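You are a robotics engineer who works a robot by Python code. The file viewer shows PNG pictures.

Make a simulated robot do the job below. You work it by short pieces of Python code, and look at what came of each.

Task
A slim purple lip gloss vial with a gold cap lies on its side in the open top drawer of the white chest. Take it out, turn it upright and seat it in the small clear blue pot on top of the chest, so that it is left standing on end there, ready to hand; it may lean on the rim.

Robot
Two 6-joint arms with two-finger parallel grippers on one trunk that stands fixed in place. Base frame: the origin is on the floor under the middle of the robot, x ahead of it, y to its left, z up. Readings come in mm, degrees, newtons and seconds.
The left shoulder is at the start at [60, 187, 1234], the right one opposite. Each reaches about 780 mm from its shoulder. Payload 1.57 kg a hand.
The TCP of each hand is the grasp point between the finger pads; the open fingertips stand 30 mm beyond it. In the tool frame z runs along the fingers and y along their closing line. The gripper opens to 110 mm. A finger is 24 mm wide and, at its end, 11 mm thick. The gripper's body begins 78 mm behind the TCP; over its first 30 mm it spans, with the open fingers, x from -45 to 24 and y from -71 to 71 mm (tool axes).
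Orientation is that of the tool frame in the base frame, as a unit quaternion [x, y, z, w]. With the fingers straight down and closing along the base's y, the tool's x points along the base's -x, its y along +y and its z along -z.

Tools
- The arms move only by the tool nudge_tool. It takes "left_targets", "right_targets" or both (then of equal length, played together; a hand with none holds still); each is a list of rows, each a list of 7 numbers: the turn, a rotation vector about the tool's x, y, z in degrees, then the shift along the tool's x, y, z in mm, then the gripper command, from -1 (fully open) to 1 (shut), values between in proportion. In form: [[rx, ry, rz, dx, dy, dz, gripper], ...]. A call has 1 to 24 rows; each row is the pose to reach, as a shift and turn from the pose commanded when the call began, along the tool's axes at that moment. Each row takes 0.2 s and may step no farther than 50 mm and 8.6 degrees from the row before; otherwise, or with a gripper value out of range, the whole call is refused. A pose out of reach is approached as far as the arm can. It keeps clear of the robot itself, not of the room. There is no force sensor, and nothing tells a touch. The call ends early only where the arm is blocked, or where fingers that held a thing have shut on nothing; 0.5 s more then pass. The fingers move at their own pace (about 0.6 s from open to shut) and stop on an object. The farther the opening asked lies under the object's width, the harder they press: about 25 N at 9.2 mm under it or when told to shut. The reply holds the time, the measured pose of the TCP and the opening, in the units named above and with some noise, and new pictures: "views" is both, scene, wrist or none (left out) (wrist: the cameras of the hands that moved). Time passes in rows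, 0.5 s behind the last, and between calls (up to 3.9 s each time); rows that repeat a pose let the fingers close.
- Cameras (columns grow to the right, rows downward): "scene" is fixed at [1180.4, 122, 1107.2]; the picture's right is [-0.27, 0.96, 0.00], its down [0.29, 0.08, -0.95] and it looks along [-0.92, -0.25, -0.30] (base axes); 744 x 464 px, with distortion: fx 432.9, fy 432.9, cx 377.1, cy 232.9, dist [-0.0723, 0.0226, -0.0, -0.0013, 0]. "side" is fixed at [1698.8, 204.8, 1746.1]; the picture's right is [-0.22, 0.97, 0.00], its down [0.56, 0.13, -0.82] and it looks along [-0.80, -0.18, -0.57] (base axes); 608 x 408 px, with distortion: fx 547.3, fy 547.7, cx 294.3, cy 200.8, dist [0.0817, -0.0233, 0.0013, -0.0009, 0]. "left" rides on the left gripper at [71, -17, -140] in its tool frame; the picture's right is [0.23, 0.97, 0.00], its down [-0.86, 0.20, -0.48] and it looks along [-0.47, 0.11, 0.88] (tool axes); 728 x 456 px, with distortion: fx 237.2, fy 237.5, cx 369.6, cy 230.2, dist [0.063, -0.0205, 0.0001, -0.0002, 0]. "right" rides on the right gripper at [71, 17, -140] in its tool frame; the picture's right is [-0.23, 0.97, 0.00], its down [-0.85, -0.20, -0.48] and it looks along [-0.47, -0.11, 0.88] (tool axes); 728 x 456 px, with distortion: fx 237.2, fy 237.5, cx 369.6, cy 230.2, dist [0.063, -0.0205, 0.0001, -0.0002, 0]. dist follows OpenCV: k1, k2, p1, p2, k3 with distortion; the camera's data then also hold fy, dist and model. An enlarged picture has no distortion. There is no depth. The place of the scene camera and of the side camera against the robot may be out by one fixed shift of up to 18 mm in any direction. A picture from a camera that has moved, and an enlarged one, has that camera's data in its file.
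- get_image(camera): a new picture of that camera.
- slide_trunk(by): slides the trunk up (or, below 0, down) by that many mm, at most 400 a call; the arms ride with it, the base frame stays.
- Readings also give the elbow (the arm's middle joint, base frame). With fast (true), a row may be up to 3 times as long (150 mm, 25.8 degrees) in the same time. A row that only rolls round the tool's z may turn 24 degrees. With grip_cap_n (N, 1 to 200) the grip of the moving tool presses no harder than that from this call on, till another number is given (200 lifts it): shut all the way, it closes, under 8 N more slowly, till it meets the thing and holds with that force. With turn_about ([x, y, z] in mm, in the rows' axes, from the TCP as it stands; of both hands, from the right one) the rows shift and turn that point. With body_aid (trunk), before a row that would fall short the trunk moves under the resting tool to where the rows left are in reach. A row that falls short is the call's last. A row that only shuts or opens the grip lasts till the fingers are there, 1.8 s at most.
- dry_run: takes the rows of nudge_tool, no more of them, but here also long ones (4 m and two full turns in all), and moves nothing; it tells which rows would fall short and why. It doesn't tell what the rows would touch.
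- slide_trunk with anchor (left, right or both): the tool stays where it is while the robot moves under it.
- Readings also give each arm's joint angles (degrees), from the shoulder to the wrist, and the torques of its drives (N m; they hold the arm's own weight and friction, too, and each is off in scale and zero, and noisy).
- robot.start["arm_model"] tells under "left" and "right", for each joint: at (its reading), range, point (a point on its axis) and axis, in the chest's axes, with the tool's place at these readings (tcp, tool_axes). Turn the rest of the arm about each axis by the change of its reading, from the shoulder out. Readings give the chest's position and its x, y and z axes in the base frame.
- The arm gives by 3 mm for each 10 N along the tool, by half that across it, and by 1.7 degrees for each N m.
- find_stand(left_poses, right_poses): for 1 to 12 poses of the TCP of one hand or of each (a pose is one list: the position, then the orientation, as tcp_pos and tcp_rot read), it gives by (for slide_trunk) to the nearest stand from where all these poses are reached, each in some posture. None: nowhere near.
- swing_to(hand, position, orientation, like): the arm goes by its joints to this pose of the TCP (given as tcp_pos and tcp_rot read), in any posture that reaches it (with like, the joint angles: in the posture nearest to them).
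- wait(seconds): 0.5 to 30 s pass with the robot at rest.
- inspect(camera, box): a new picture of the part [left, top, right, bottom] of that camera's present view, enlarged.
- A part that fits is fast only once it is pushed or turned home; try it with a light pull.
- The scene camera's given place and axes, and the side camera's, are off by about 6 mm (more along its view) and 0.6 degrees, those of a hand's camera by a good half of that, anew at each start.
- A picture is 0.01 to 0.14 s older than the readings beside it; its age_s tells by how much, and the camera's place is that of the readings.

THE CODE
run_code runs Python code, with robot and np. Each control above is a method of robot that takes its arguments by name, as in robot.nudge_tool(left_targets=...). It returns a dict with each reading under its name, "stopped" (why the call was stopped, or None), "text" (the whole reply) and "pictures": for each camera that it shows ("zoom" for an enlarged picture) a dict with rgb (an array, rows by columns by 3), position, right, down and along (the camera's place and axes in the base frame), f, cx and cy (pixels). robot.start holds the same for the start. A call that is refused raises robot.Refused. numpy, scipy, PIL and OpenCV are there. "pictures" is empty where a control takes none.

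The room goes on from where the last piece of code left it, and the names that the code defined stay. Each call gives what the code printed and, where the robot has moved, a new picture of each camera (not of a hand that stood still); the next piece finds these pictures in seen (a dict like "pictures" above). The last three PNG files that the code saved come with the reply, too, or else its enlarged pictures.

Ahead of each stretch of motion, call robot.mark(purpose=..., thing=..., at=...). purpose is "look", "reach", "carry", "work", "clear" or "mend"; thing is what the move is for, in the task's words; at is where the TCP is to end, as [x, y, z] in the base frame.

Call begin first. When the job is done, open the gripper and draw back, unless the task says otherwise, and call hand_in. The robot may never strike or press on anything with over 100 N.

Request:
begin()

```text
The code runs in /workdir/runs/start0.
time: 0.0
left_tcp_pos: [391.8, 107.1, 1068.6]
left_tcp_rot: [0.0, 1.0, -0.001, 0.0]
left_opening: 110.3
left_joint angles: [-13.4, 24.6, 0.0, 114.1, 0.0, 41.2, 13.4]
left_joint torques: [-0.49, -9.36, 0.18, -3.82, 0.16, 0.01, 0.17]
left_elbow: [203.0, 154.4, 1478.7]
right_tcp_pos: [496.5, -266.9, 1128.1]
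right_tcp_rot: [0.0, 1.0, 0.0, -0.002]
right_opening: 110.0
right_joint angles: [10.2, 36.8, 0.0, 76.8, 0.0, 66.3, -10.2]
right_joint torques: [0.65, -11.53, -0.2, -4.81, 0.01, 0.06, 0.05]
right_elbow: [255.4, -220.7, 1443.7]
trunk travel left (down, up): [-762.0, 228.0]
chest position: [1.8, 0.6, 1232.9]
chest axes: [[1.0, 0.0, -0.0015], [0.0, 1.0, 0.0005], [0.0015, -0.0005, 1.0]]
at 0 s; pictures: scene, right, left, side
```

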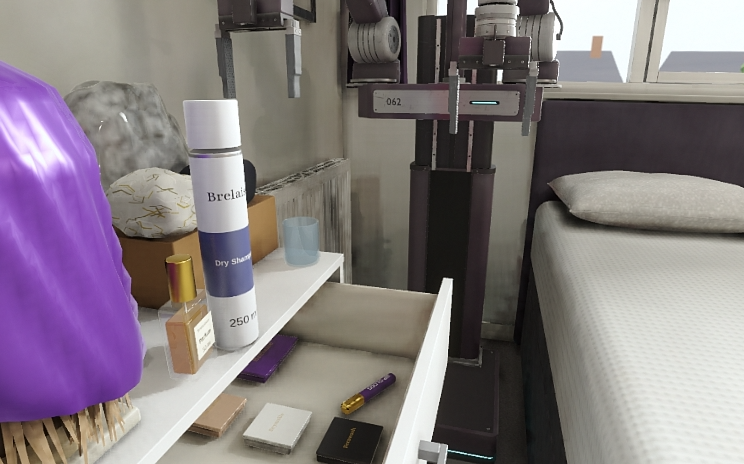

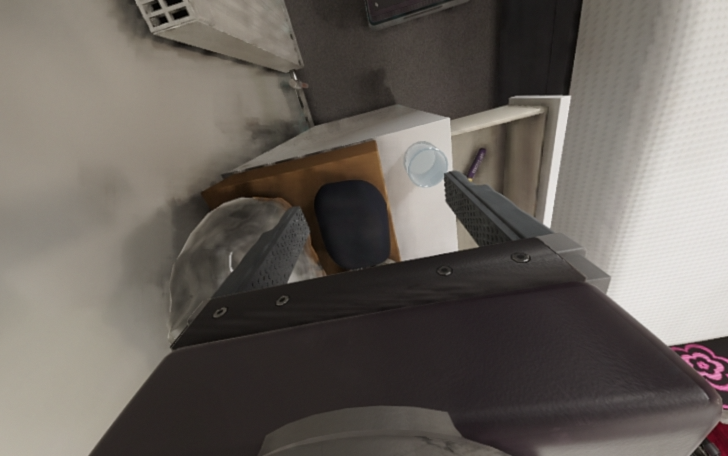

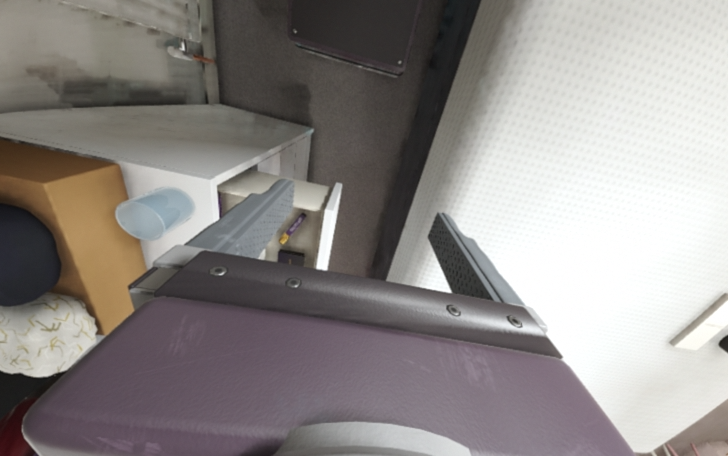

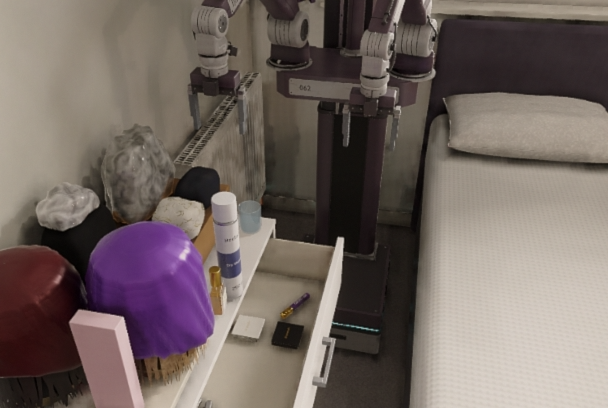

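```python
import json
s=robot.start
print(s.keys())
for k,v in s['pictures'].items():
    print(k,{a:(b if a!='rgb' else b.shape) for a,b in v.items()})
print(s['arm_model'])
from PIL import Image
Z={}
def zoom(cam,box,name):
    r=robot.inspect(camera=cam,box=box)
    p=r['pictures']['zoom']; Z[name]=p
    Image.fromarray(p['rgb']).save(name+'.png')
    print(name,{a:(b if a!='rgb' else b.shape) for a,b in p.items()})
    return p
zoom('scene',[320,350,420,430],'sv')
zoom('scene',[260,200,360,280],'sp')
zoom('side',[260,280,330,335],'dv')
```

```text
dict_keys(['stopped', 'text', 'time', 'left_tcp_pos', 'left_tcp_rot', 'left_opening', 'left_joint angles', 'left_joint torques', 'left_elbow', 'right_tcp_pos', 'right_tcp_rot', 'right_opening', 'right_joint angles', 'right_joint torques', 'right_elbow', 'trunk travel left (down, up)', 'chest position', 'chest axes', 'pictures', 'arm_model'])
scene {'position': array([1180.4,  122. , 1107.2]), 'right': array([-0.2666,  0.9638,  0.    ]), 'down': array([ 0.2904,  0.0804, -0.9535]), 'along': array([-0.919 , -0.2542, -0.3014]), 'f': 432.9, 'cx': 377.1, 'cy': 232.9, 'fy': 432.9, 'dist': array([-0.0723,  0.0226, -0.    , -0.0013,  0.    ]), 'model': 'radial', 'age_s': 0.079, 'rgb': (464, 744, 3)}
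right {'position': array([ 425.5, -249. , 1267.1]), 'right': array([2.249e-01, 9.744e-01, 8.000e-04]), 'down': array([ 0.8565, -0.198 ,  0.4767]), 'along': array([ 0.4647, -0.1065, -0.8791]), 'f': 237.2, 'cx': 369.6, 'cy': 230.2, 'fy': 237.5, 'dist': array([ 0.063 , -0.0205,  0.0001, -0.0002,  0.    ]), 'model': 'radial', 'age_s': 0.049, 'rgb': (456, 728, 3)}
left {'position': array([ 322. ,   90.9, 1208.9]), 'right': array([-0.227 ,  0.9739,  0.0019]), 'down': array([0.8557, 0.1985, 0.4779]), 'along': array([ 0.465 ,  0.1101, -0.8784]), 'f': 237.2, 'cx': 369.6, 'cy': 230.2, 'fy': 237.5, 'dist': array([ 0.063 , -0.0205,  0.0001, -0.0002,  0.    ]), 'model': 'radial', 'age_s': 0.027, 'rgb': (456, 728, 3)}
side {'position': array([1698.8,  204.8, 1746.1]), 'right': array([-0.2233,  0.9748,  0.    ]), 'down': array([ 0.5551,  0.1272, -0.822 ]), 'along': array([-0.8012, -0.1835, -0.5695]), 'f': 547.3, 'cx': 294.3, 'cy': 200.8, 'fy': 547.7, 'dist': array([ 0.0817, -0.0233,  0.0013, -0.0009,  0.    ]), 'model': 'radial', 'age_s': 0.073, 'rgb': (408, 608, 3)}
{'left': {'at': [-13.44, 24.6, 0.0, 114.14, -0.01, 41.23, 13.45], 'range': [[-129.0, 129.0], [-18.0, 155.0], [0.0, 0.0], [2.0, 147.0], [-164.0, 164.0], [-55.0, 115.0], [-172.0, 172.0]], 'point': [[58.3, 187.9, -99.7], [58.1, 187.9, 0.3], [92.7, 179.7, 78.3], [202.9, 153.3, 246.4], [279.0, 135.1, 208.1], [388.8, 108.9, 79.9], [389.0, 108.8, 9.9]], 'axis': [[-0.0015, 0.0005, 1.0], [0.2325, 0.9726, -0.0001], [0.0, 0.0, 0.0], [0.2325, 0.9726, -0.0001], [-0.6426, 0.1537, 0.7506], [0.2326, 0.9726, 0.0], [-0.0022, 0.0005, 1.0]], 'slides': [False, False, False, False, False, False, False], 'tcp': [389.4, 108.8, -163.1], 'tool_axes': [[-1.0, 0.0, -0.0022], [0.0, 1.0, -0.0005], [0.0022, -0.0005, -1.0]]}, 'right': {'at': [10.22, 36.82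, 0.0, 76.84, 0.0, 66.31, -10.22], 'range': [[-129.0, 129.0], [-18.0, 155.0], [0.0, 0.0], [2.0, 147.0], [-164.0, 164.0], [-55.0, 115.0], [-172.0, 172.0]], 'point': [[58.3, -186.9, -99.5], [58.1, -186.8, 0.5], [108.6, -195.9, 69.2], [252.6, -221.8, 209.5], [338.3, -237.3, 208.0], [492.4, -265.1, 139.6], [492.6, -265.1, 69.6]], 'axis': [[0.0015, -0.0005, -1.0], [0.1775, 0.9841, -0.0002], [0.0, 0.0, 0.0], [0.1775, 0.9841, -0.0002], [0.902, -0.1627, -0.3999], [0.1775, 0.9841, -0.0002], [0.0021, -0.0005, -1.0]], 'slides': [False, False, False, False, False, False, False], 'tcp': [492.9, -265.2, -103.4], 'tool_axes': [[-1.0, -0.0001, -0.0021], [-0.0001, 1.0, -0.0005], [0.0021, -0.0005, -1.0]]}}
sv {'position': array([1180.4,  122. , 1107.2]), 'right': array([-0.2666,  0.9638,  0.    ]), 'down': array([ 0.2904,  0.0804, -0.9535]), 'along': array([-0.919 , -0.2542, -0.3014]), 'f': 2424.0, 'cx': 411.4, 'cy': -659.0, 'age_s': 0.079, 'rgb': (462, 744, 3)}
sp {'position': array([1180.4,  122. , 1107.2]), 'right': array([-0.2666,  0.9638,  0.    ]), 'down': array([ 0.2904,  0.0804, -0.9535]), 'along': array([-0.919 , -0.2542, -0.3014]), 'f': 2486.3, 'cx': 759.1, 'cy': 189.7, 'age_s': 0.079, 'rgb': (462, 744, 3)}
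dv {'position': array([1698.8,  204.8, 1746.1]), 'right': array([-0.2233,  0.9748,  0.    ]), 'down': array([ 0.5551,  0.1272, -0.822 ]), 'along': array([-0.8012, -0.1835, -0.5695]), 'f': 4116.1, 'cx': 298.7, 'cy': -593.5, 'age_s': 0.073, 'rgb': (410, 608, 3)}
at 0 s; pictures: sv.png, sp.png, dv.png
```

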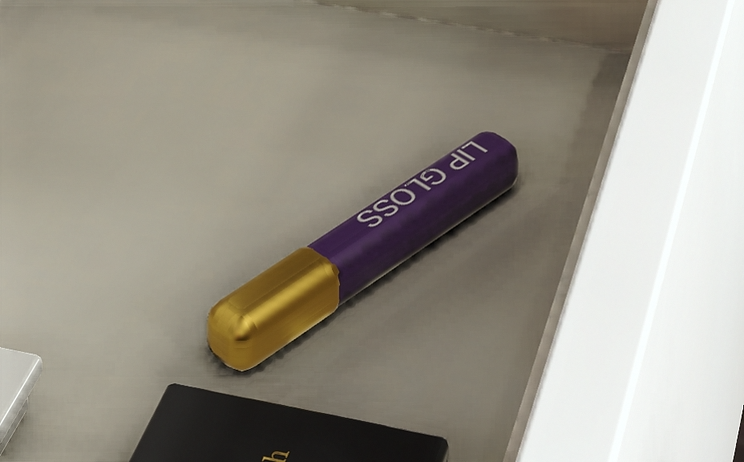

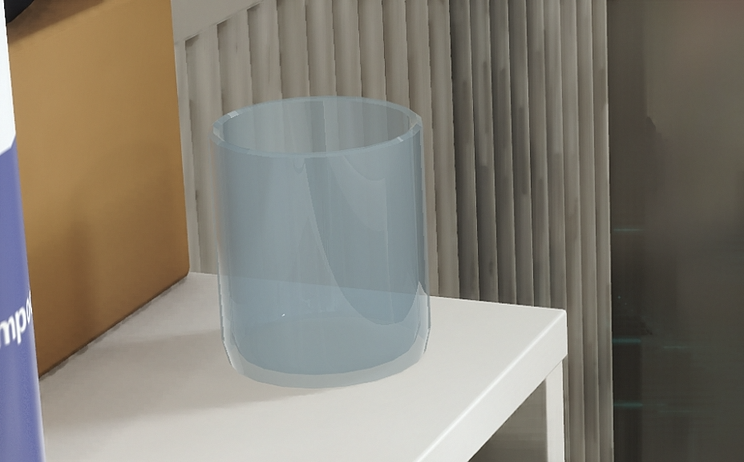

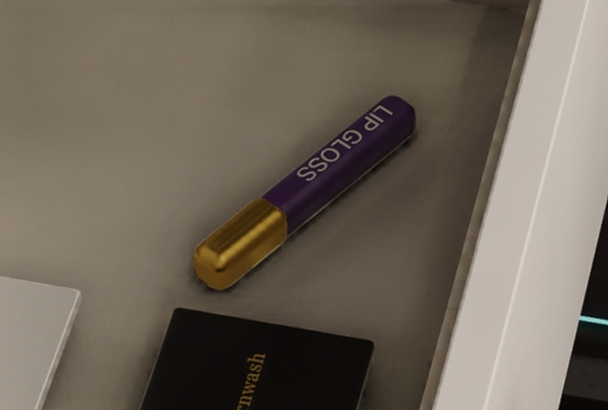

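```python
zoom('left',[255,195,335,265],'lv')
zoom('right',[440,130,520,195],'rv')
zoom('left',[100,165,230,255],'lp')
```

```text
lv {'position': array([ 322. ,   90.9, 1208.9]), 'right': array([-0.227 ,  0.9739,  0.0019]), 'down': array([0.8557, 0.1985, 0.4779]), 'along': array([ 0.465 ,  0.1101, -0.8784]), 'f': 1542.9, 'cx': 844.0, 'cy': 227.8, 'age_s': 0.027, 'rgb': (453, 728, 3)}
rv {'position': array([ 425.5, -249. , 1267.1]), 'right': array([2.249e-01, 9.744e-01, 8.000e-04]), 'down': array([ 0.8565, -0.198 ,  0.4767]), 'along': array([ 0.4647, -0.1065, -0.8791]), 'f': 1674.1, 'cx': -400.7, 'cy': 696.0, 'age_s': 0.049, 'rgb': (453, 728, 3)}
lp {'position': array([ 322. ,   90.9, 1208.9]), 'right': array([-0.227 ,  0.9739,  0.0019]), 'down': array([0.8557, 0.1985, 0.4779]), 'along': array([ 0.465 ,  0.1101, -0.8784]), 'f': 1222.2, 'cx': 1379.5, 'cy': 328.1, 'age_s': 0.027, 'rgb': (453, 728, 3)}
at 0 s; pictures: lv.png, rv.png, lp.png
```

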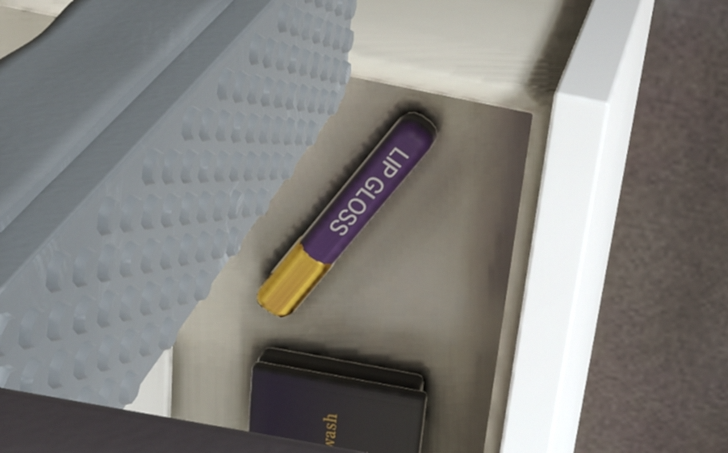

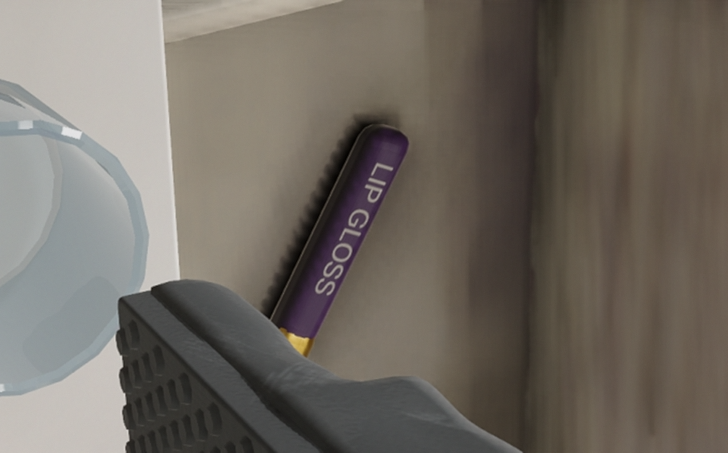

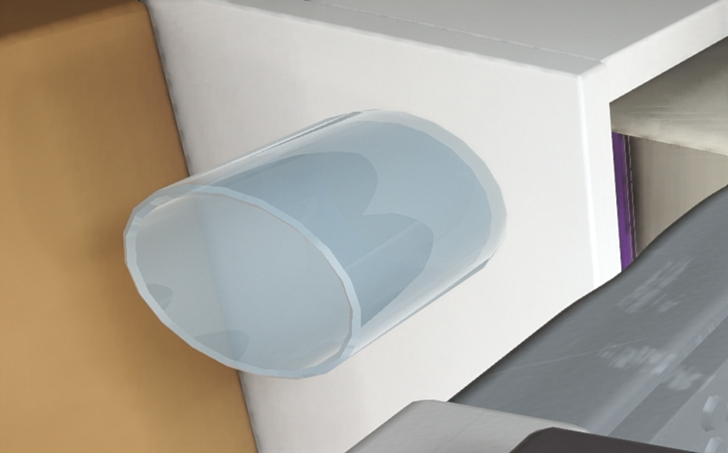

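```python
zoom('right',[385,105,475,200],'rp')
zoom('side',[220,185,290,250],'dp')
zoom('scene',[150,230,490,464],'sd')
```

```text
rp {'position': array([ 425.5, -249. , 1267.1]), 'right': array([2.249e-01, 9.744e-01, 8.000e-04]), 'down': array([ 0.8565, -0.198 ,  0.4767]), 'along': array([ 0.4647, -0.1065, -0.8791]), 'f': 1153.1, 'cx': 73.7, 'cy': 598.4, 'age_s': 0.049, 'rgb': (453, 728, 3)}
dp {'position': array([1698.8,  204.8, 1746.1]), 'right': array([-0.2233,  0.9748,  0.    ]), 'down': array([ 0.5551,  0.1272, -0.822 ]), 'along': array([-0.8012, -0.1835, -0.5695]), 'f': 3454.0, 'cx': 551.3, 'cy': 99.5, 'age_s': 0.073, 'rgb': (410, 608, 3)}
sd {'position': array([1180.4,  122. , 1107.2]), 'right': array([-0.2666,  0.9638,  0.    ]), 'down': array([ 0.2904,  0.0804, -0.9535]), 'along': array([-0.919 , -0.2542, -0.3014]), 'f': 825.5, 'cx': 485.1, 'cy': 5.5, 'age_s': 0.079, 'rgb': (462, 744, 3)}
at 0 s; pictures: rp.png, dp.png, sd.png
```

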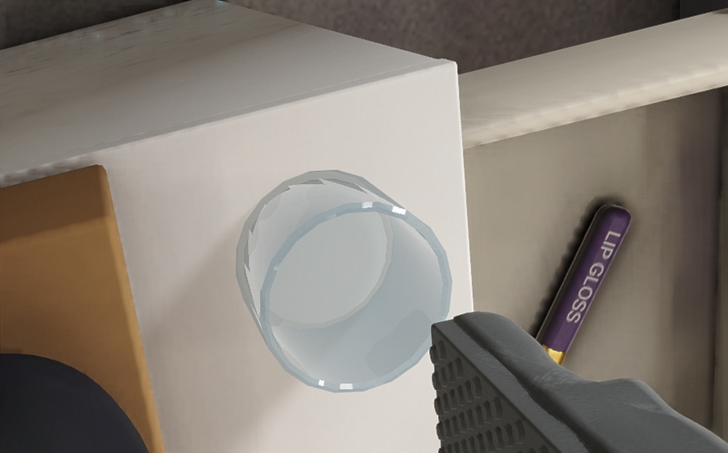

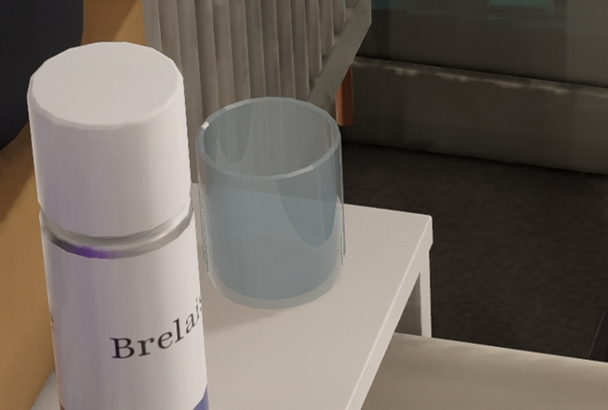

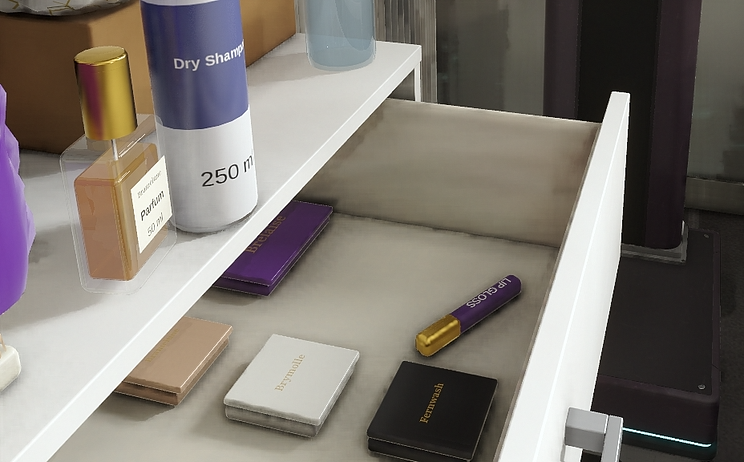

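```python
import cv2
def ray(p,u,v):
    if isinstance(p,str): p=Z[p]
    if 'dist' in p:
        K=np.array([[p['f'],0,p['cx']],[0,p.get('fy',p['f']),p['cy']],[0,0,1]])
        x,y=cv2.undistortPoints(np.array([[[u,v]]],float),K,np.array(p['dist']))[0,0]
    else:
        x=(u-p['cx'])/p['f']; y=(v-p['cy'])/p['f']
    d=p['right']*x+p['down']*y+p['along']
    return np.array(p['position'],float),d/np.linalg.norm(d)
def tri(obs,name=''):
    A=np.zeros((3,3));b=np.zeros(3);R=[ray(*o) for o in obs]
    for o,d in R:
        M=np.eye(3)-np.outer(d,d);A+=M;b+=M@o
    X=np.linalg.solve(A,b)
    print(name,X.round(1),[ (o0[0] if isinstance(o0[0],str) else '',((np.eye(3)-np.outer(d,d))@(o-X)).round(1).tolist()) for o0,(o,d) in zip(obs,R)])
    return X
def onz(p,u,v,z):
    o,d=ray(p,u,v); return o+d*(z-o[2])/d[2]
def proj(p,X):
    if isinstance(p,str): p=Z[p]
    q=np.array(X,float)-p['position']; c=np.array([q@p['right'],q@p['down'],q@p['along']])
    if 'dist' in p:
        K=np.array([[p['f'],0,p['cx']],[0,p.get('fy',p['f']),p['cy']],[0,0,1]])
        return cv2.projectPoints(c[None],np.zeros(3),np.zeros(3),K,np.array(p['dist']))[0].ravel()
    return np.array([p['cx']+p['f']*c[0]/c[2],p['cy']+p['f']*c[1]/c[2]])
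for k in s['pictures']: Z['0'+k]=s['pictures'][k]
# letter G centre
tri([('sv',432,180),('dv',352,136),('lv',374,185),('rv',356,220)],'G')
tri([('sv',368,219),('dv',307,175),('lv',341,229),('rv',325,287)],'S')
tri([('sv',475,149),('dv',384,112),('lv',399,155),('rv',381,168)],'L')
tri([('sv',229,343),('dv',212,270),('lv',271,306)],'capend')
tri([('sv',500,155),('dv',400,112),('lv',422,122),('rv',386,135)],'bottom end')
tri([('sp',565,310),('dp',431,216),('lp',581,77),('rp',456,63)],'chest corner')
tri([('sp',317,127),('dp',269,137),('lp',242,281),('rp',356,297)],'pot rim')
tri([('sp',327,350),('dp',275,270),('lp',408,190),('rp',316,252)],'pot base')
tri([('sd',612,92),('0side',338,238),('0left',336,183),('0right',561,97)],'front top inner corner')
tri([('sd',629,93),('0side',344,238),('0left',342,184),('0right',570,96)],'front top outer corner')
tri([('sv',170,384),('dv',177,309),('lv',254,363)],'black corner1')
tri([('sv',447,438),('dv',374,342),('lv',424,392)],'black corner2')
```

```text
G [623.7 -22.5 670.8] [('sv', [-3.2, -4.3, 5.7]), ('dv', [6.8, 2.8, -7.3]), ('lv', [4.4, -1.8, 2.9]), ('rv', [-8.0, 3.4, -1.3])]
S [646. -34. 671.] [('sv', [-3.5, -5.1, 6.2]), ('dv', [7.4, 2.5, -7.7]), ('lv', [4.5, -1.2, 3.1]), ('rv', [-8.5, 3.8, -1.6])]
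L [608.  -13.9 671. ] [('sv', [-3.5, -4.4, 6.1]), ('dv', [7.3, 3.0, -8.0]), ('lv', [4.8, -2.0, 3.0]), ('rv', [-8.6, 3.4, -1.1])]
capend [698.5 -59.4 666.9] [('sv', [-4.6, -1.9, 5.9]), ('dv', [5.5, 4.7, -6.1]), ('lv', [-0.9, -2.8, 0.2])]
bottom end [598.   -9.1 662.5] [('sv', [-3.8, -4.3, 6.4]), ('dv', [7.5, 2.3, -7.9]), ('lv', [3.6, -1.5, 2.1]), ('rv', [-7.4, 3.5, -0.6])]
chest corner [ 489.5 -128.5  827.5] [('sp', [-1.3, -4.4, 7.5]), ('dp', [6.2, 2.3, -8.9]), ('lp', [2.5, -0.8, 1.6]), ('rp', [-7.4, 2.8, -0.2])]
pot rim [ 541.8 -184.7  897.6] [('sp', [-0.5, -4.2, 7.9]), ('dp', [5.8, 1.6, -8.6]), ('lp', [1.6, -1.0, 2.1]), ('rp', [-7.0, 3.6, -1.4])]
pot base [ 542.6 -185.3  827.8] [('sp', [-1.2, -4.4, 7.9]), ('dp', [6.8, 2.1, -9.3]), ('lp', [1.8, -2.0, 2.6]), ('rp', [-7.4, 4.3, -1.2])]
front top inner corner [484.   57.1 792.7] [('sd', [-4.3, -8.7, 12.0]), ('0side', [9.3, -2.1, -11.3]), ('0left', [-19.6, 4.8, -6.9]), ('0right', [14.5, 5.9, 6.2])]
front top outer corner [483.8  71.1 794.1] [('sd', [-4.3, -7.4, 11.4]), ('0side', [8.3, 0.6, -10.5]), ('0left', [-20.5, 1.8, -7.0]), ('0right', [16.5, 5.0, 6.1])]
black corner1 [724.3 -64.7 673.1] [('sv', [-4.9, -2.8, 6.6]), ('dv', [5.9, 4.0, -6.3]), ('lv', [-0.9, -1.2, -0.3])]
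black corner2 [723.2   5.6 672.5] [('sv', [-5.3, -2.6, 6.5]), ('dv', [6.0, 4.0, -6.1]), ('lv', [-0.7, -1.4, -0.3])]
at 0 s; pictures: none, as the robot has not moved
```

```python
zoom('scene',[420,0,570,145],'sL')
zoom('scene',[195,0,325,110],'sR')
zoom('side',[320,50,420,155],'dL')
```

```text
sL {'position': array([1180.4,  122. , 1107.2]), 'right': array([-0.2666,  0.9638,  0.    ]), 'down': array([ 0.2904,  0.0804, -0.9535]), 'along': array([-0.919 , -0.2542, -0.3014]), 'f': 1310.5, 'cx': 4.3, 'cy': 728.8, 'age_s': 0.079, 'rgb': (462, 744, 3)}
sR {'position': array([1180.4,  122. , 1107.2]), 'right': array([-0.2666,  0.9638,  0.    ]), 'down': array([ 0.2904,  0.0804, -0.9535]), 'along': array([-0.919 , -0.2542, -0.3014]), 'f': 1720.2, 'cx': 848.2, 'cy': 953.2, 'age_s': 0.079, 'rgb': (462, 744, 3)}
dL {'position': array([1698.8,  204.8, 1746.1]), 'right': array([-0.2233,  0.9748,  0.    ]), 'down': array([ 0.5551,  0.1272, -0.822 ]), 'along': array([-0.8012, -0.1835, -0.5695]), 'f': 2149.0, 'cx': 7.9, 'cy': 588.7, 'age_s': 0.073, 'rgb': (410, 608, 3)}
at 0 s; pictures: sL.png, sR.png, dL.png
```

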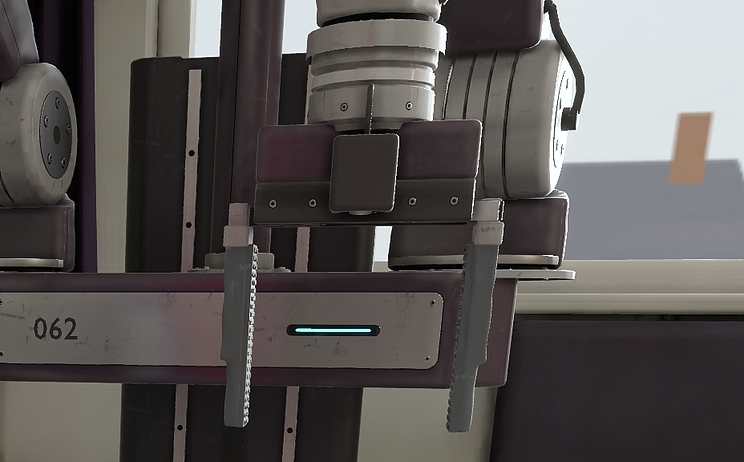

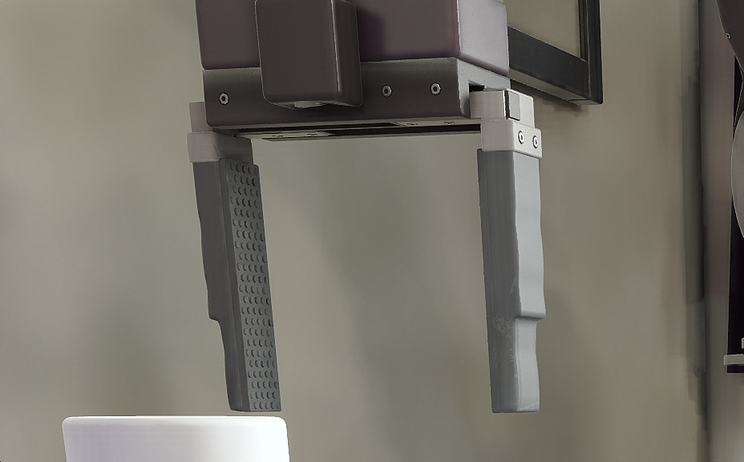

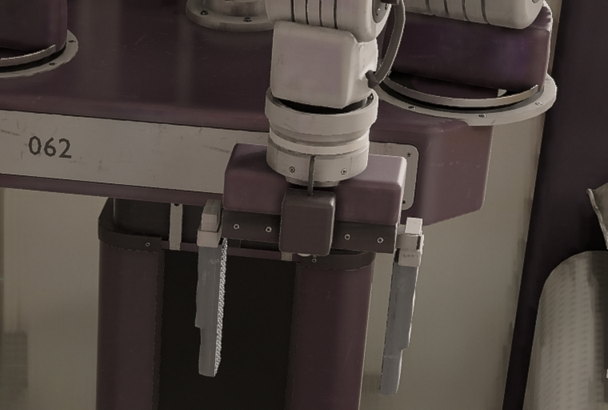

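```python
zoom('side',[170,30,270,140],'dR')
zoom('left',[200,160,370,280],'ld')
zoom('right',[430,80,600,250],'rd')
```

```text
dR {'position': array([1698.8,  204.8, 1746.1]), 'right': array([-0.2233,  0.9748,  0.    ]), 'down': array([ 0.5551,  0.1272, -0.822 ]), 'along': array([-0.8012, -0.1835, -0.5695]), 'f': 2055.0, 'cx': 581.3, 'cy': 636.5, 'age_s': 0.073, 'rgb': (410, 608, 3)}
ld {'position': array([ 322. ,   90.9, 1208.9]), 'right': array([-0.227 ,  0.9739,  0.0019]), 'down': array([0.8557, 0.1985, 0.4779]), 'along': array([ 0.465 ,  0.1101, -0.8784]), 'f': 900.8, 'cx': 677.0, 'cy': 265.0, 'age_s': 0.027, 'rgb': (453, 728, 3)}
rd {'position': array([ 425.5, -249. , 1267.1]), 'right': array([2.249e-01, 9.744e-01, 8.000e-04]), 'down': array([ 0.8565, -0.198 ,  0.4767]), 'along': array([ 0.4647, -0.1065, -0.8791]), 'f': 646.9, 'cx': -19.0, 'cy': 399.7, 'age_s': 0.049, 'rgb': (453, 728, 3)}
at 0 s; pictures: dR.png, ld.png, rd.png
```

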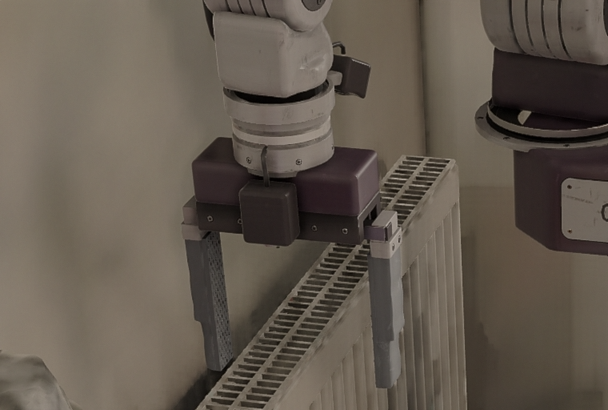

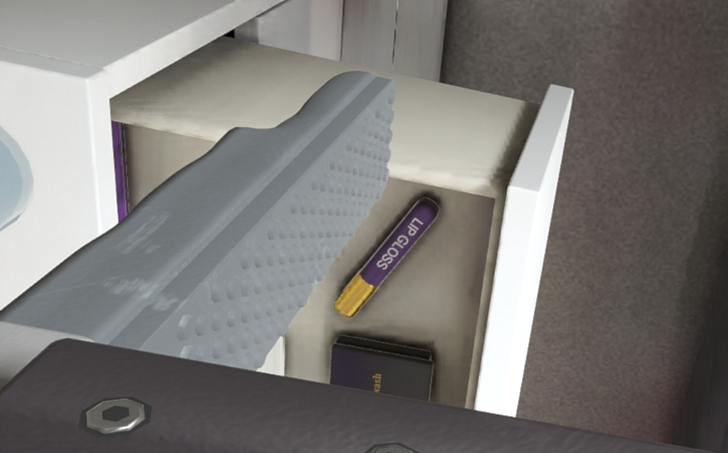

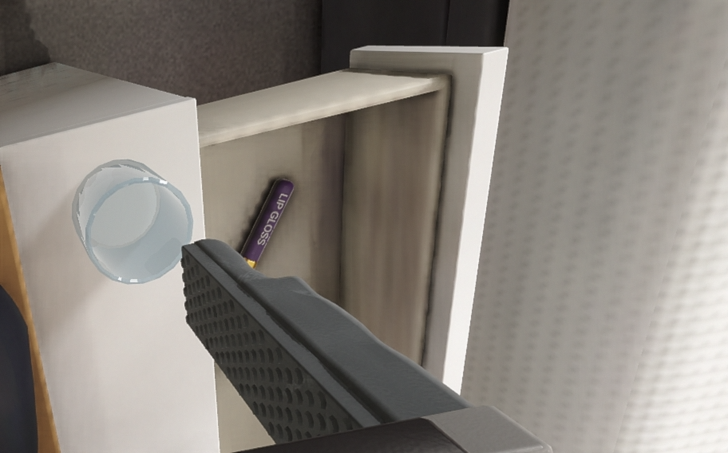

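```python
from scipy.spatial.transform import Rotation as Rot
from scipy.optimize import least_squares
LP=np.array(s['left_tcp_pos']);LR=Rot.from_quat(s['left_tcp_rot']).as_matrix()
RP=np.array(s['right_tcp_pos']);RR=Rot.from_quat(s['right_tcp_rot']).as_matrix()
camof=lambda n: {'s':'scene','d':'side','l':'left','r':'right'}[n[0]] if n[0]!='0' else n[1:]
pts={
'G':[('sv',432,180),('dv',352,136),('lv',374,185),('rv',356,220)],
'S':[('sv',368,219),('dv',307,175),('lv',341,229),('rv',325,287)],
'L':[('sv',475,149),('dv',384,112),('lv',399,155),('rv',381,168)],
'chest':[('sp',565,310),('dp',431,216),('lp',581,77),('rp',456,63)],
'rim':[('sp',317,127),('dp',269,137),('lp',242,281),('rp',356,297)],
'base':[('sp',327,350),('dp',275,270),('lp',408,190),('rp',316,252)],
'fin':[('sd',612,92),('0side',338,238),('lv',556,93),('rd',484,53)],
'fout':[('sd',629,93),('0side',344,238),('lv',607,101),('rd',508,48)],
'b1':[('sv',170,384),('dv',177,309),('lv',254,363)],
'b2':[('sv',447,438),('dv',374,342),('lv',424,392)],
}
known=[(LP+LR@[-12,-60.5,30],[('sL',233,427),('dL',207,376)]),
(LP+LR@[-12,60.5,30],[('sL',459,432),('dL',389,393)]),
(RP+RR@[-12,-60.5,30],[('sR',240,411),('dR',213,370)]),
(RP+RR@[-12,60.5,30],[('sR',504,413),('dR',383,387)])]
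for X,ob in known:
    for n,u,v in ob: print(n,proj(n,X).round(1),u,v)
cams=['scene','side','left','right']
def adj(p,c):
    q=dict(p); R=Rot.from_rotvec(np.radians(c[3:6])).as_matrix()
    q['position']=p['position']+c[:3]
    for k in('right','down','along'): q[k]=R@p[k]
    return q
import io,contextlib
with contextlib.redirect_stdout(io.StringIO()):
    X0=np.array([tri(o) for o in pts.values()])
def unpack(x):
    C={c:x[6*i:6*i+6].copy() for i,c in enumerate(cams)}
    sh=x[24:27]
    C['scene'][:3]+=sh;C['side'][:3]+=sh
    return C,x[27:].reshape(-1,3)
def res(x):
    C,X=unpack(x);r=[]
    for Xi,ob in list(zip(X,pts.values()))+known:
        for n,u,v in ob:
            o,d=ray(adj(Z[n],C[camof(n)]),u,v)
            r+=list(np.cross(Xi-o,d)/(0.7 if n[0]!='0' else 2))
    r+=list(x[0:3]/5)+list(x[3:6]/.5)+list(x[6:9]/5)+list(x[9:12]/.5)+list(x[12:15]/2.5)+list(x[15:18]/.3)+list(x[18:21]/2.5)+list(x[21:24]/.3)+list(x[24:27]/9)
    return np.array(r)
sol=least_squares(res,np.r_[np.zeros(27),X0.ravel()])
C,X=unpack(sol.x)
cov=np.linalg.inv(sol.jac.T@sol.jac); sd=np.sqrt(np.diag(cov))[27:].reshape(-1,3)
print(sol.cost,{k:v.round(2) for k,v in C.items()},sol.x[24:27])
for k,x,e in zip(pts,X,sd): print(k,x.round(1),e.round(1))
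A=lambda n: adj(Z[n],C[camof(n)])
```

```text
sL [237.9 439.6] 233 427
dL [205.2 358.3] 207 376
sL [459.2 445.4] 459 432
dL [383.3 378. ] 389 393
sR [253.5 432. ] 240 411
dR [215.3 353.2] 213 370
sR [512.5 433. ] 504 413
dR [382.9 371.4] 383 387
17.748003601884392 {'scene': array([-4.8 , -1.68, -9.23,  0.07,  0.14, -0.23]), 'side': array([-11.14,  -2.46,  -6.93,  -0.23,   0.43,  -0.02]), 'left': array([-0.67,  1.37, -0.15, -0.1 ,  0.36, -0.11]), 'right': array([ 1.93, -3.18,  1.26, -0.03, -0.49, -0.12])} [-6.90175044 -1.79418392 -6.99842194]
G [622.  -23.8 675.2] [1.8 0.8 1.5]
S [644.1 -35.3 675.4] [1.7 0.9 1.6]
L [606.4 -15.3 675.3] [1.8 0.8 1.5]
chest [ 487.9 -129.   829.5] [1.6 0.7 1. ]
rim [ 539.8 -185.   899.2] [1.5 0.8 0.9]
base [ 540.6 -185.6  830. ] [1.6 0.8 1. ]
fin [505.2  53.1 810.5] [1.7 0.7 1.1]
fout [504.9  67.5 810.9] [1.7 0.7 1.1]
b1 [716.2 -65.4 674.3] [1.8 1.  1.7]
b2 [715.3   4.5 673.7] [1.8 1.  1.7]
at 0 s; pictures: none, as the robot has not moved
```

```python
def T(ob,name=''): return tri([(A(n),u,v) for n,u,v in ob],name)
T([('sv',229,343),('dv',212,270),('lv',271,306)],'capend')
T([('sv',500,155),('dv',400,112),('lv',422,122),('rv',386,135)],'bottom end')
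T([('sv',316,254),('dv',270,202),('lv',315,256),('rv',299,337)],'cap joint top')
# vial width
for n,a,b in [('lv',(300,243),(331,267)),('lv',(349,178),(381,205)),('lv',(259,294),(290,315))]:
    print(n,onz(A(n),*a,670).round(1),onz(A(n),*b,670).round(1))
# pot rim
for n,pp in [('sp',[(212,130),(422,125)]),('rp',[(261,305),(452,285),(368,202),(340,392)]),('lp',[(124,245),(361,315),(205,185),(290,379)])]:
    print(n,[onz(A(n),*a,899.2).round(1) for a in pp])
# drawer corners
T([('sd',601,123),('rd',449,77),('ld',508,194)],'side wall top at front')
T([('sd',560,248),('rd',346,115),('ld',494,198)],'floor corner(?)')
print('front top edge', onz(A('sd'),500,461,810.5),onz(A('ld'),474,409,810.5),onz(A('rd'),441,385,810.5))
print('chest edge', onz(A('sd'),2,452,829.5),onz(A('rd'),221,450,829.5),onz(A('ld'),108,230,829.5))
T([('sp',190,272),('rp',104,166),('lp',145,0)],'box corner(?)')
T([('0scene',274,196),('0right',376,140),('0left',46,183),('0side',231,192)],'box top corner')
T([('0scene',210,101),('dp',106,80)],'shampoo top')
T([('sd',100,55),('0side',215,268)],'perfume top')
T([('sd',359,352),('dv',80,290),('lv',171,347)],'white corner')
T([('0scene',345,158),('dR',455,160)],'radiator top back corner')
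T([('0scene',547,183),('0side',441,96)],'pillow corner')
T([('sL',516,282),('dL',493,126)],'trunk bar top corner')
T([('sL',505,387),('dL',483,205)],'trunk bar bottom corner')
T([('sL',56,329),('dL',51,148)],'062')
for k in ['scene','side','left','right']:
    Image.fromarray(s['pictures'][k]['rgb']).resize(tuple(2*np.array(s['pictures'][k]['rgb'].shape[1::-1])),Image.LANCZOS).save('f_'+k+'.png') if k!='scene' else None
```

```text
capend [690.6 -60.  668.2] [('', [0.2, 0.9, -0.6]), ('', [-0.3, 0.5, 0.2]), ('', [0.1, -1.4, 0.5])]
bottom end [596.5 -10.4 666.9] [('', [-0.2, 0.2, 0.2]), ('', [0.1, -0.6, 0.0]), ('', [-0.9, 0.4, -0.5]), ('', [1.0, -0.1, 0.3])]
cap joint top [660.  -44.9 674.6] [('', [0.3, -0.4, -0.2]), ('', [-0.3, -0.6, 0.4]), ('', [-0.5, 0.8, -0.5]), ('', [0.5, 0.2, 0.3])]
lv [657.5 -51.4 670. ] [665.8 -38.5 670. ]
lv [624.1 -34.6 670. ] [633.2 -21.4 670. ]
lv [685.1 -66.1 670. ] [692.3 -53.2 670. ]
sp [array([ 551.5, -212.8,  899.2]), array([ 530.3, -156.5,  899.2])]
rp [array([ 535.5, -214.8,  899.2]), array([ 543. , -154.6,  899.2]), array([ 511.5, -178. ,  899.2]), array([ 570.2, -193.5,  899.2])]
lp [array([ 535.3, -214.4,  899.2]), array([ 543.8, -154. ,  899.2]), array([ 511.2, -188.7,  899.2]), array([ 570.9, -177.6,  899.2])]
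side wall top at front [519.7  48.6 786.8] [('', [0.2, -2.1, -0.0]), ('', [-1.1, 0.0, -0.2]), ('', [0.9, 2.0, 0.2])]
floor corner(?) [560.5  28.6 688.1] [('', [3.0, -7.1, -2.7]), ('', [-12.6, 2.6, -1.4]), ('', [9.6, 4.6, 4.1])]
front top edge [908.88087526  54.80526052 810.5       ] [641.24225122  52.61214388 810.5       ] [745.21876131  52.79982437 810.5       ]
chest edge [ 974.7396425  -133.19685225  829.5       ] [ 753.90458483 -127.38642058  829.5       ] [ 560.66414037 -124.73052802  829.5       ]
box corner(?) [ 492.4 -255.3  831.6] [('', [-0.0, -0.2, 0.3]), ('', [0.5, 0.1, 0.1]), ('', [-0.5, 0.1, -0.3])]
box top corner [ 489.4 -255.4  920.1] [('', [-0.1, -3.4, 8.1]), ('', [-10.0, 1.0, -1.5]), ('', [3.9, -1.8, 4.6]), ('', [6.2, 4.3, -11.2])]
shampoo top [ 789.  -157.4 1096. ] [('', [0.3, -0.4, -0.2]), ('', [-0.3, 0.4, 0.2])]
perfume top [ 849.6 -168.1  950. ] [('', [1.1, -0.9, -0.8]), ('', [-1.1, 0.9, 0.8])]
white corner [715.9 -99.7 674.4] [('', [0.1, -0.0, -0.1]), ('', [-0.2, -0.9, 0.4]), ('', [0.1, 1.0, -0.3])]
radiator top back corner [-459.7 -447.2  869.5] [('', [3.2, -8.4, -1.8]), ('', [-3.2, 8.4, 1.8])]
pillow corner [-578.2  323.4  788.5] [('', [0.5, 2.8, -0.8]), ('', [-0.5, -2.8, 0.8])]
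trunk bar top corner [ 128.   214.1 1122.5] [('', [-0.1, -1.1, 0.2]), ('', [0.1, 1.1, -0.2])]
trunk bar bottom corner [ 106.   215.6 1049.2] [('', [-0.0, -0.1, 0.0]), ('', [0.0, 0.1, -0.0])]
062 [ 164.2 -113.9 1089.7] [('', [0.1, -0.5, -0.0]), ('', [-0.1, 0.5, 0.0])]
at 0 s; pictures: f_side.png, f_left.png, f_right.png
```

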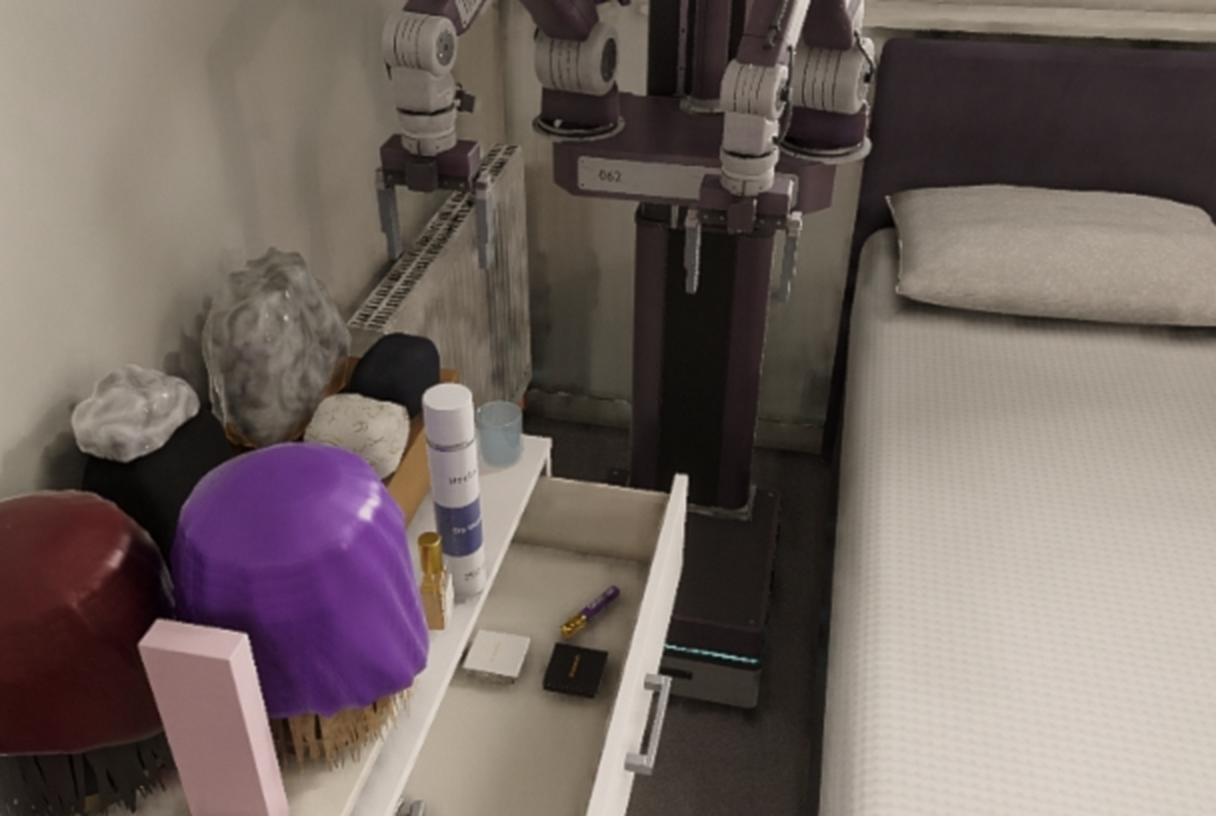

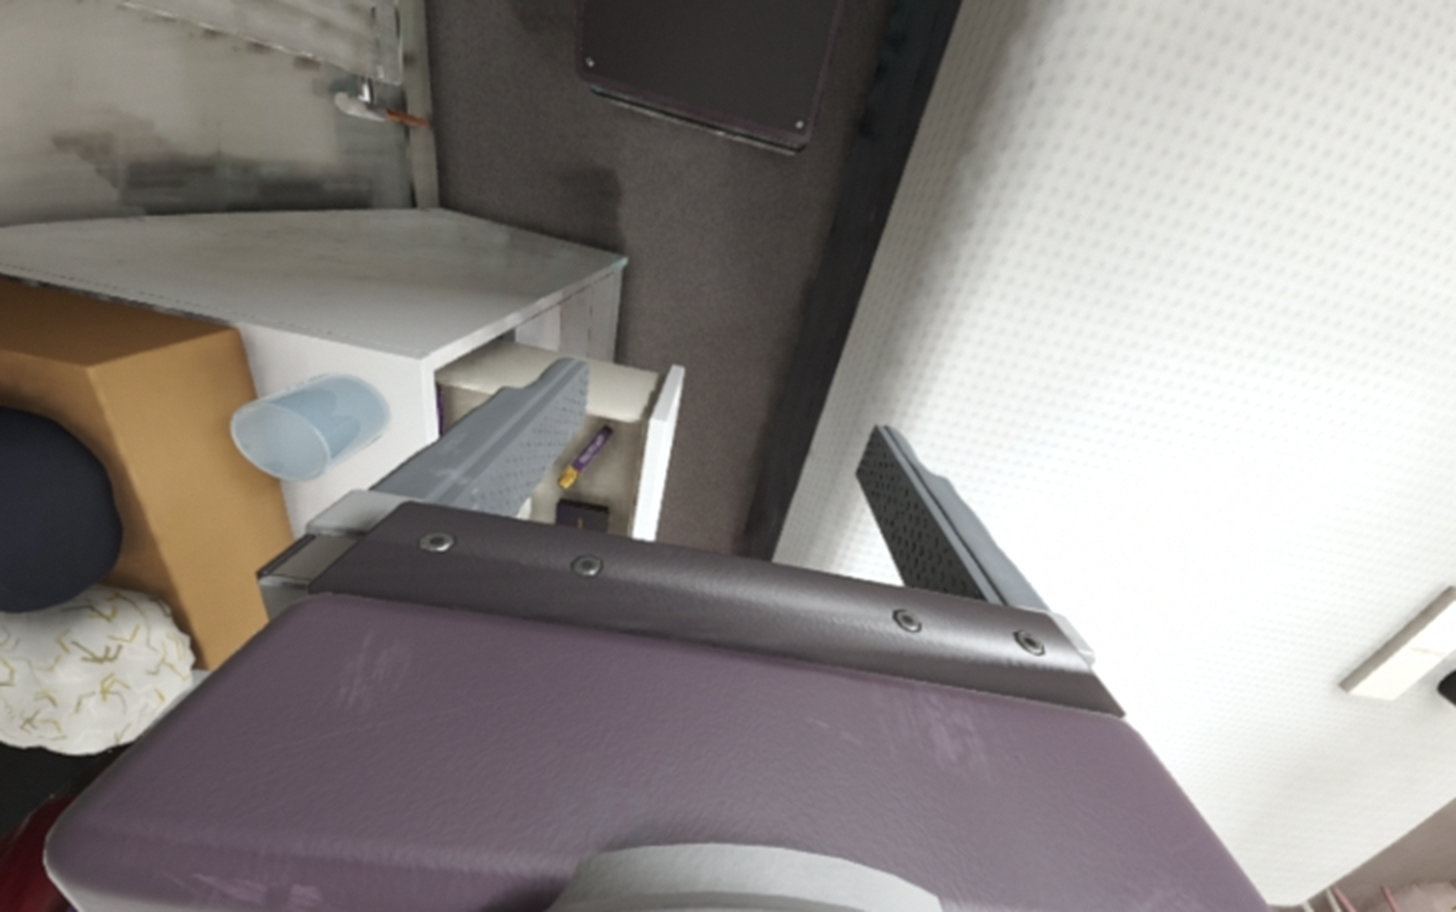

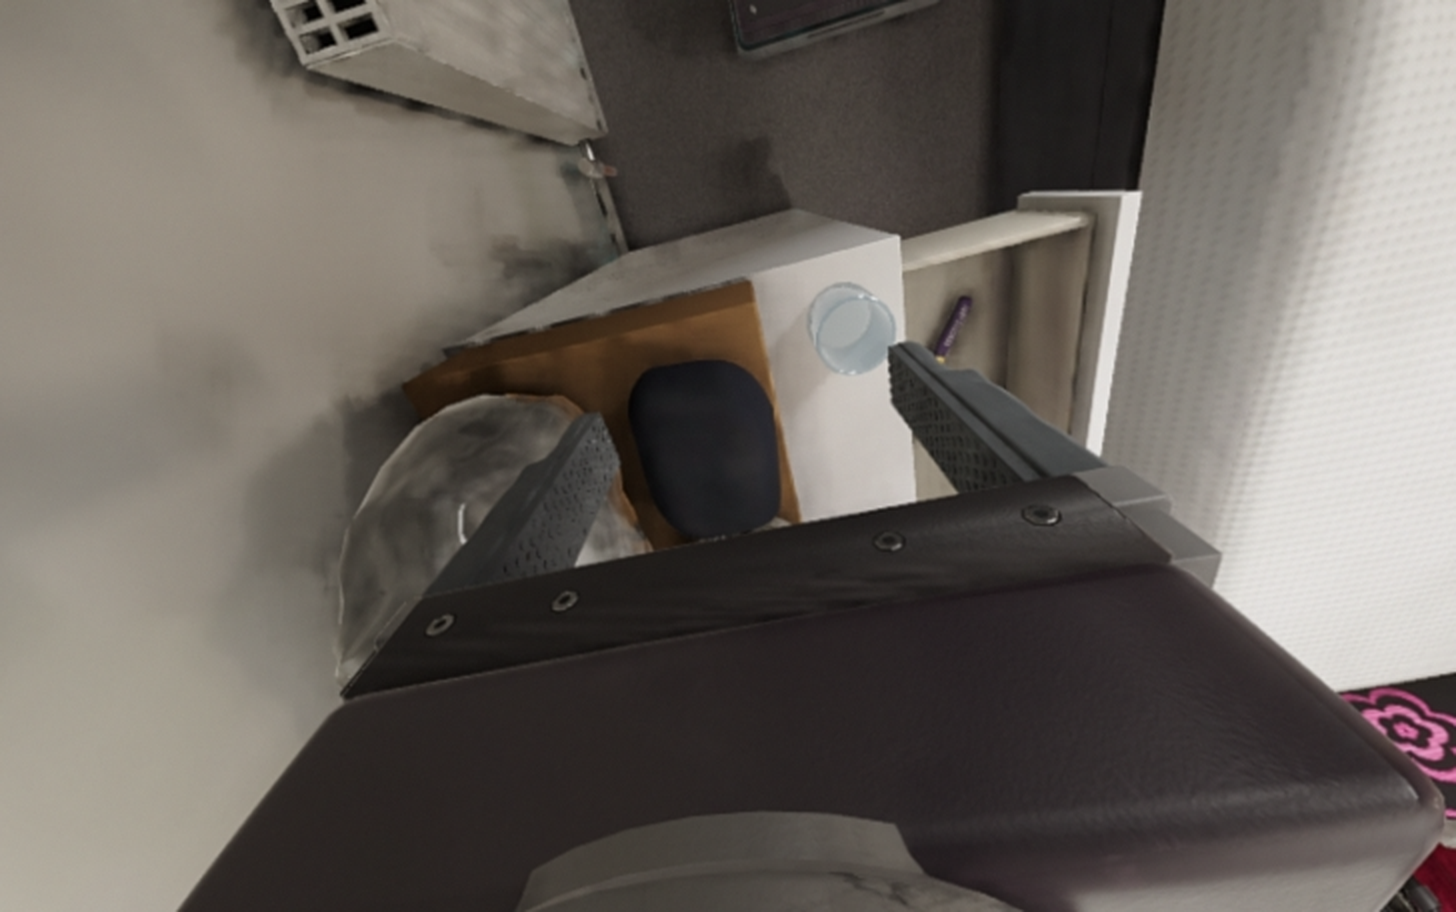

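```python
# bed edge (line along x): intersect in y-z
def yz(n,u,v):
    o,d=ray(A(n),u,v); return o[1:],d[1:]/np.linalg.norm(d[1:])
for n,u,v in [('0left',480,0),('0left',387,280),('0right',583,0),('0right',570,96),('0scene',565,463),('0side',410,400)]:
    print(n,[onz(A(n),u,v,z).round(0) for z in (500,600,700)])
print('side wall',[onz(A(n),u,v,787).round(0) for n,u,v in [('rd',200,147),('rd',440,91),('sd',390,98),('sd',601,123),('ld',113,120),('ld',494,198),('lv',352,78),('lv',531,113)]])
print('black thing',T([('0scene',222,160),('0side',198,167),('0right',352,222)]))
AM=s['arm_model']
def fk(q,arm='right',full=False):
    m=AM[arm];R=np.eye(3);t=np.zeros(3);P=[]
    for i in range(7):
        p=np.array(m['point'][i]);ax=np.array(m['axis'][i]);P.append(R@p+t)
        if i==2: continue
        Ri=Rot.from_rotvec(ax/np.linalg.norm(ax)*np.radians(q[i]-m['at'][i])).as_matrix()
        t=t+R@(p-Ri@p);R=R@Ri
    out=(R@np.array(m['tcp'])+t,R@np.array(m['tool_axes']).T)
    return out+(P,) if full else out
idx=[0,1,3,4,5,6]
def ik(p,R,chest,q0,arm='right'):
    rg=np.array(AM[arm]['range'])[idx]
    def f(x):
        q=np.zeros(7);q[idx]=x;pp,RR_=fk(q,arm)
        return np.r_[pp+chest-p,200*Rot.from_matrix(RR_@R.T).as_rotvec()]
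    so=least_squares(f,np.clip(np.array(q0)[idx],rg[:,0]+.1,rg[:,1]-.1),bounds=(rg[:,0],rg[:,1]))
    q=np.zeros(7);q[idx]=so.x;return q,np.linalg.norm(so.fun)
def boxpts(lo,hi,st=6):
    g=[np.linspace(a,b,max(2,int((b-a)/st)+1)) for a,b in zip(lo,hi)]
    return np.array(np.meshgrid(*g)).reshape(3,-1).T
def hand(w):
    an=np.linspace(0,2*np.pi,30)
    cyl=np.array([[r*np.cos(a),r*np.sin(a),z] for a in an for z,r in [(z,38 if z>-200 else 48) for z in range(-130,-285,-8)]])
    f=np.r_[boxpts([-12,w/2,-3],[12,w/2+11,30],3),boxpts([-12,w/2,-78],[12,w/2+16,-3],3)]
    return {'fing':np.r_[f,f*[1,-1,1]],'body':np.r_[boxpts([-24,-60,-130],[24,60,-78]),boxpts([-45,-17,-124],[-24,17,-80])],'wrist':cyl,'cam':boxpts([58,0,-168],[94,36,-132])}
OB={'top':([488,-600,811],[1400,-127,830]),'cside':([488,-600,0],[506,-127,830]),'front':([505,52,640],[1300,69,811]),'dside':([512,-400,650],[530,53,788]),'box':([488,-600,830],[800,-254,925]),'blk':([510,-360,920],[760,-255,1010]),'shampoo':([759,-190,830],[819,-127,1097]),'cb':([715,-66,660],[790,5,675]),'cw':([715,-170,660],[790,-99,675])}
def dbox(P,b):
    lo,hi=map(np.array,b);d=np.maximum(lo-P,P-hi)
    return (np.linalg.norm(np.maximum(d,0),axis=1)+np.minimum(d.max(1),0)).min()
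POT=np.array([540.2,-185.2])
def dpot(P):
    r=np.linalg.norm(P[:,:2]-POT,axis=1);d=np.c_[np.abs(r-29.3)-1.5,np.abs(P[:,2]-864.5)-35]
    return (np.linalg.norm(np.maximum(d,0),axis=1)+np.minimum(d.max(1),0)).min()
def clear(p,R,w,extra=None):
    H=hand(w);out={}
    if extra is not None:H['vial']=extra
    for k,P in H.items():
        W=P@R.T+p;ds={o:dbox(W,b) for o,b in OB.items()};ds['pot']=dpot(W)
        o=min(ds,key=ds.get);out[k]=(o,round(float(ds[o])))
    return out
VB=np.array([594.5,-9.3,667.5]);az=np.radians(-27.9)
def grasp(t,phi,ac=87,w=30,c=1.5,floor=660):
    a=np.array([np.cos(az),np.sin(az),0]);n=np.array([-a[1],a[0],0]);up=np.array([0,0,1.])
    t=np.radians(t);R=np.c_[-np.cos(t)*a-np.sin(t)*up,n,np.sin(t)*a-np.cos(t)*up]
    R=Rot.from_rotvec(a*np.radians(phi)).as_matrix()@R
    edge=VB+ac*a; edge[2]=floor+c+(w/2+10)*abs(np.sin(np.radians(phi)))
    return edge-R@[12,0,30],R
for t,phi in [(30,0),(33,0),(27,4),(26,6),(24,6),(24,8),(22,8),(22,10),(20,10)]:
    p,R=grasp(t,phi);W=p-243*R[:,2]
    print(t,phi,p.round(1),W.round(0),round(np.hypot(W[0]-60,W[1]+187)),clear(p,R,30),robot.find_stand(right_poses=[list(p)+list(Rot.from_matrix(R).as_quat())])['text'][:150])
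```

```text
0left [array([ 86., 285., 500.]), array([119., 258., 600.]), array([152., 231., 700.])]
0left [array([885., 292., 500.]), array([806., 264., 600.]), array([726., 235., 700.])]
0right [array([357., 279., 500.]), array([366., 210., 600.]), array([375., 141., 700.])]
0right [array([558., 283., 500.]), array([541., 213., 600.]), array([524., 144., 700.])]
0scene [array([536., 286., 500.]), array([643., 258., 600.]), array([750., 230., 700.])]
0side [array([743., 292., 500.]), array([819., 285., 600.]), array([896., 278., 700.])]
side wall [array([ 525., -117.,  787.]), array([526.,  43., 787.]), array([ 519., -149.,  787.]), array([520.,  47., 787.]), array([ 525., -143.,  787.]), array([524.,  44., 787.]), array([525.,  -9., 787.]), array([524.,  44., 787.])]
 [ 553.7 -310.5 1005.8] [('', [2.8, -2.8, -5.5]), ('', [-2.5, -4.2, 6.9]), ('', [-0.3, 7.0, -1.5])]
black thing [ 553.73202592 -310.45734596 1005.83286559]
30 0 [667.3 -47.9 693.5] [560.   9. 904.] 537 {'fing': ('cb', 13), 'body': ('front', 7), 'wrist': ('front', 28), 'cam': ('front', -8)} by: None
33 0 [665.8 -47.1 693.2] [549.  15. 897.] 529 {'fing': ('cb', 14), 'body': ('front', 3), 'wrist': ('front', 23), 'cam': ('dside', -9)} by: None
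27 4 [667.7 -50.6 695.3] [563. -12. 911.] 533 {'fing': ('cb', 13), 'body': ('front', 19), 'wrist': ('front', 43), 'cam': ('dside', 1)} by: None
26 6 [667.7 -51.9 696.2] [563. -22. 913.] 529 {'fing': ('cb', 13), 'body': ('front', 24), 'wrist': ('dside', 46), 'cam': ('dside', 1)} by: None
24 6 [668.7 -52.4 696.2] [571. -27. 917.] 535 {'fing': ('cb', 13), 'body': ('top', 24), 'wrist': ('top', 51), 'cam': ('dside', 7)} by: None
24 8 [668.2 -53.4 697. ] [566. -34. 917.] 529 {'fing': ('cb', 13), 'body': ('top', 19), 'wrist': ('top', 46), 'cam': ('dside', 5)} by: None
22 8 [669.2 -53.9 697. ] [574. -39. 920.] 535 {'fing': ('cb', 13), 'body': ('top', 17), 'wrist': ('top', 43), 'cam': ('dside', 10)} by: None
22 10 [668.7 -54.9 697.7] [570. -47. 920.] 529 {'fing': ('cb', 13), 'body': ('top', 12), 'wrist': ('top', 39), 'cam': ('dside', 8)} by: None
20 10 [669.7 -55.4 697.6] [578. -52. 923.] 535 {'fing': ('cb', 13), 'body': ('top', 10), 'wrist': ('top', 36), 'cam': ('dside', 13)} by: None
at 0 s; pictures: scene, side
```

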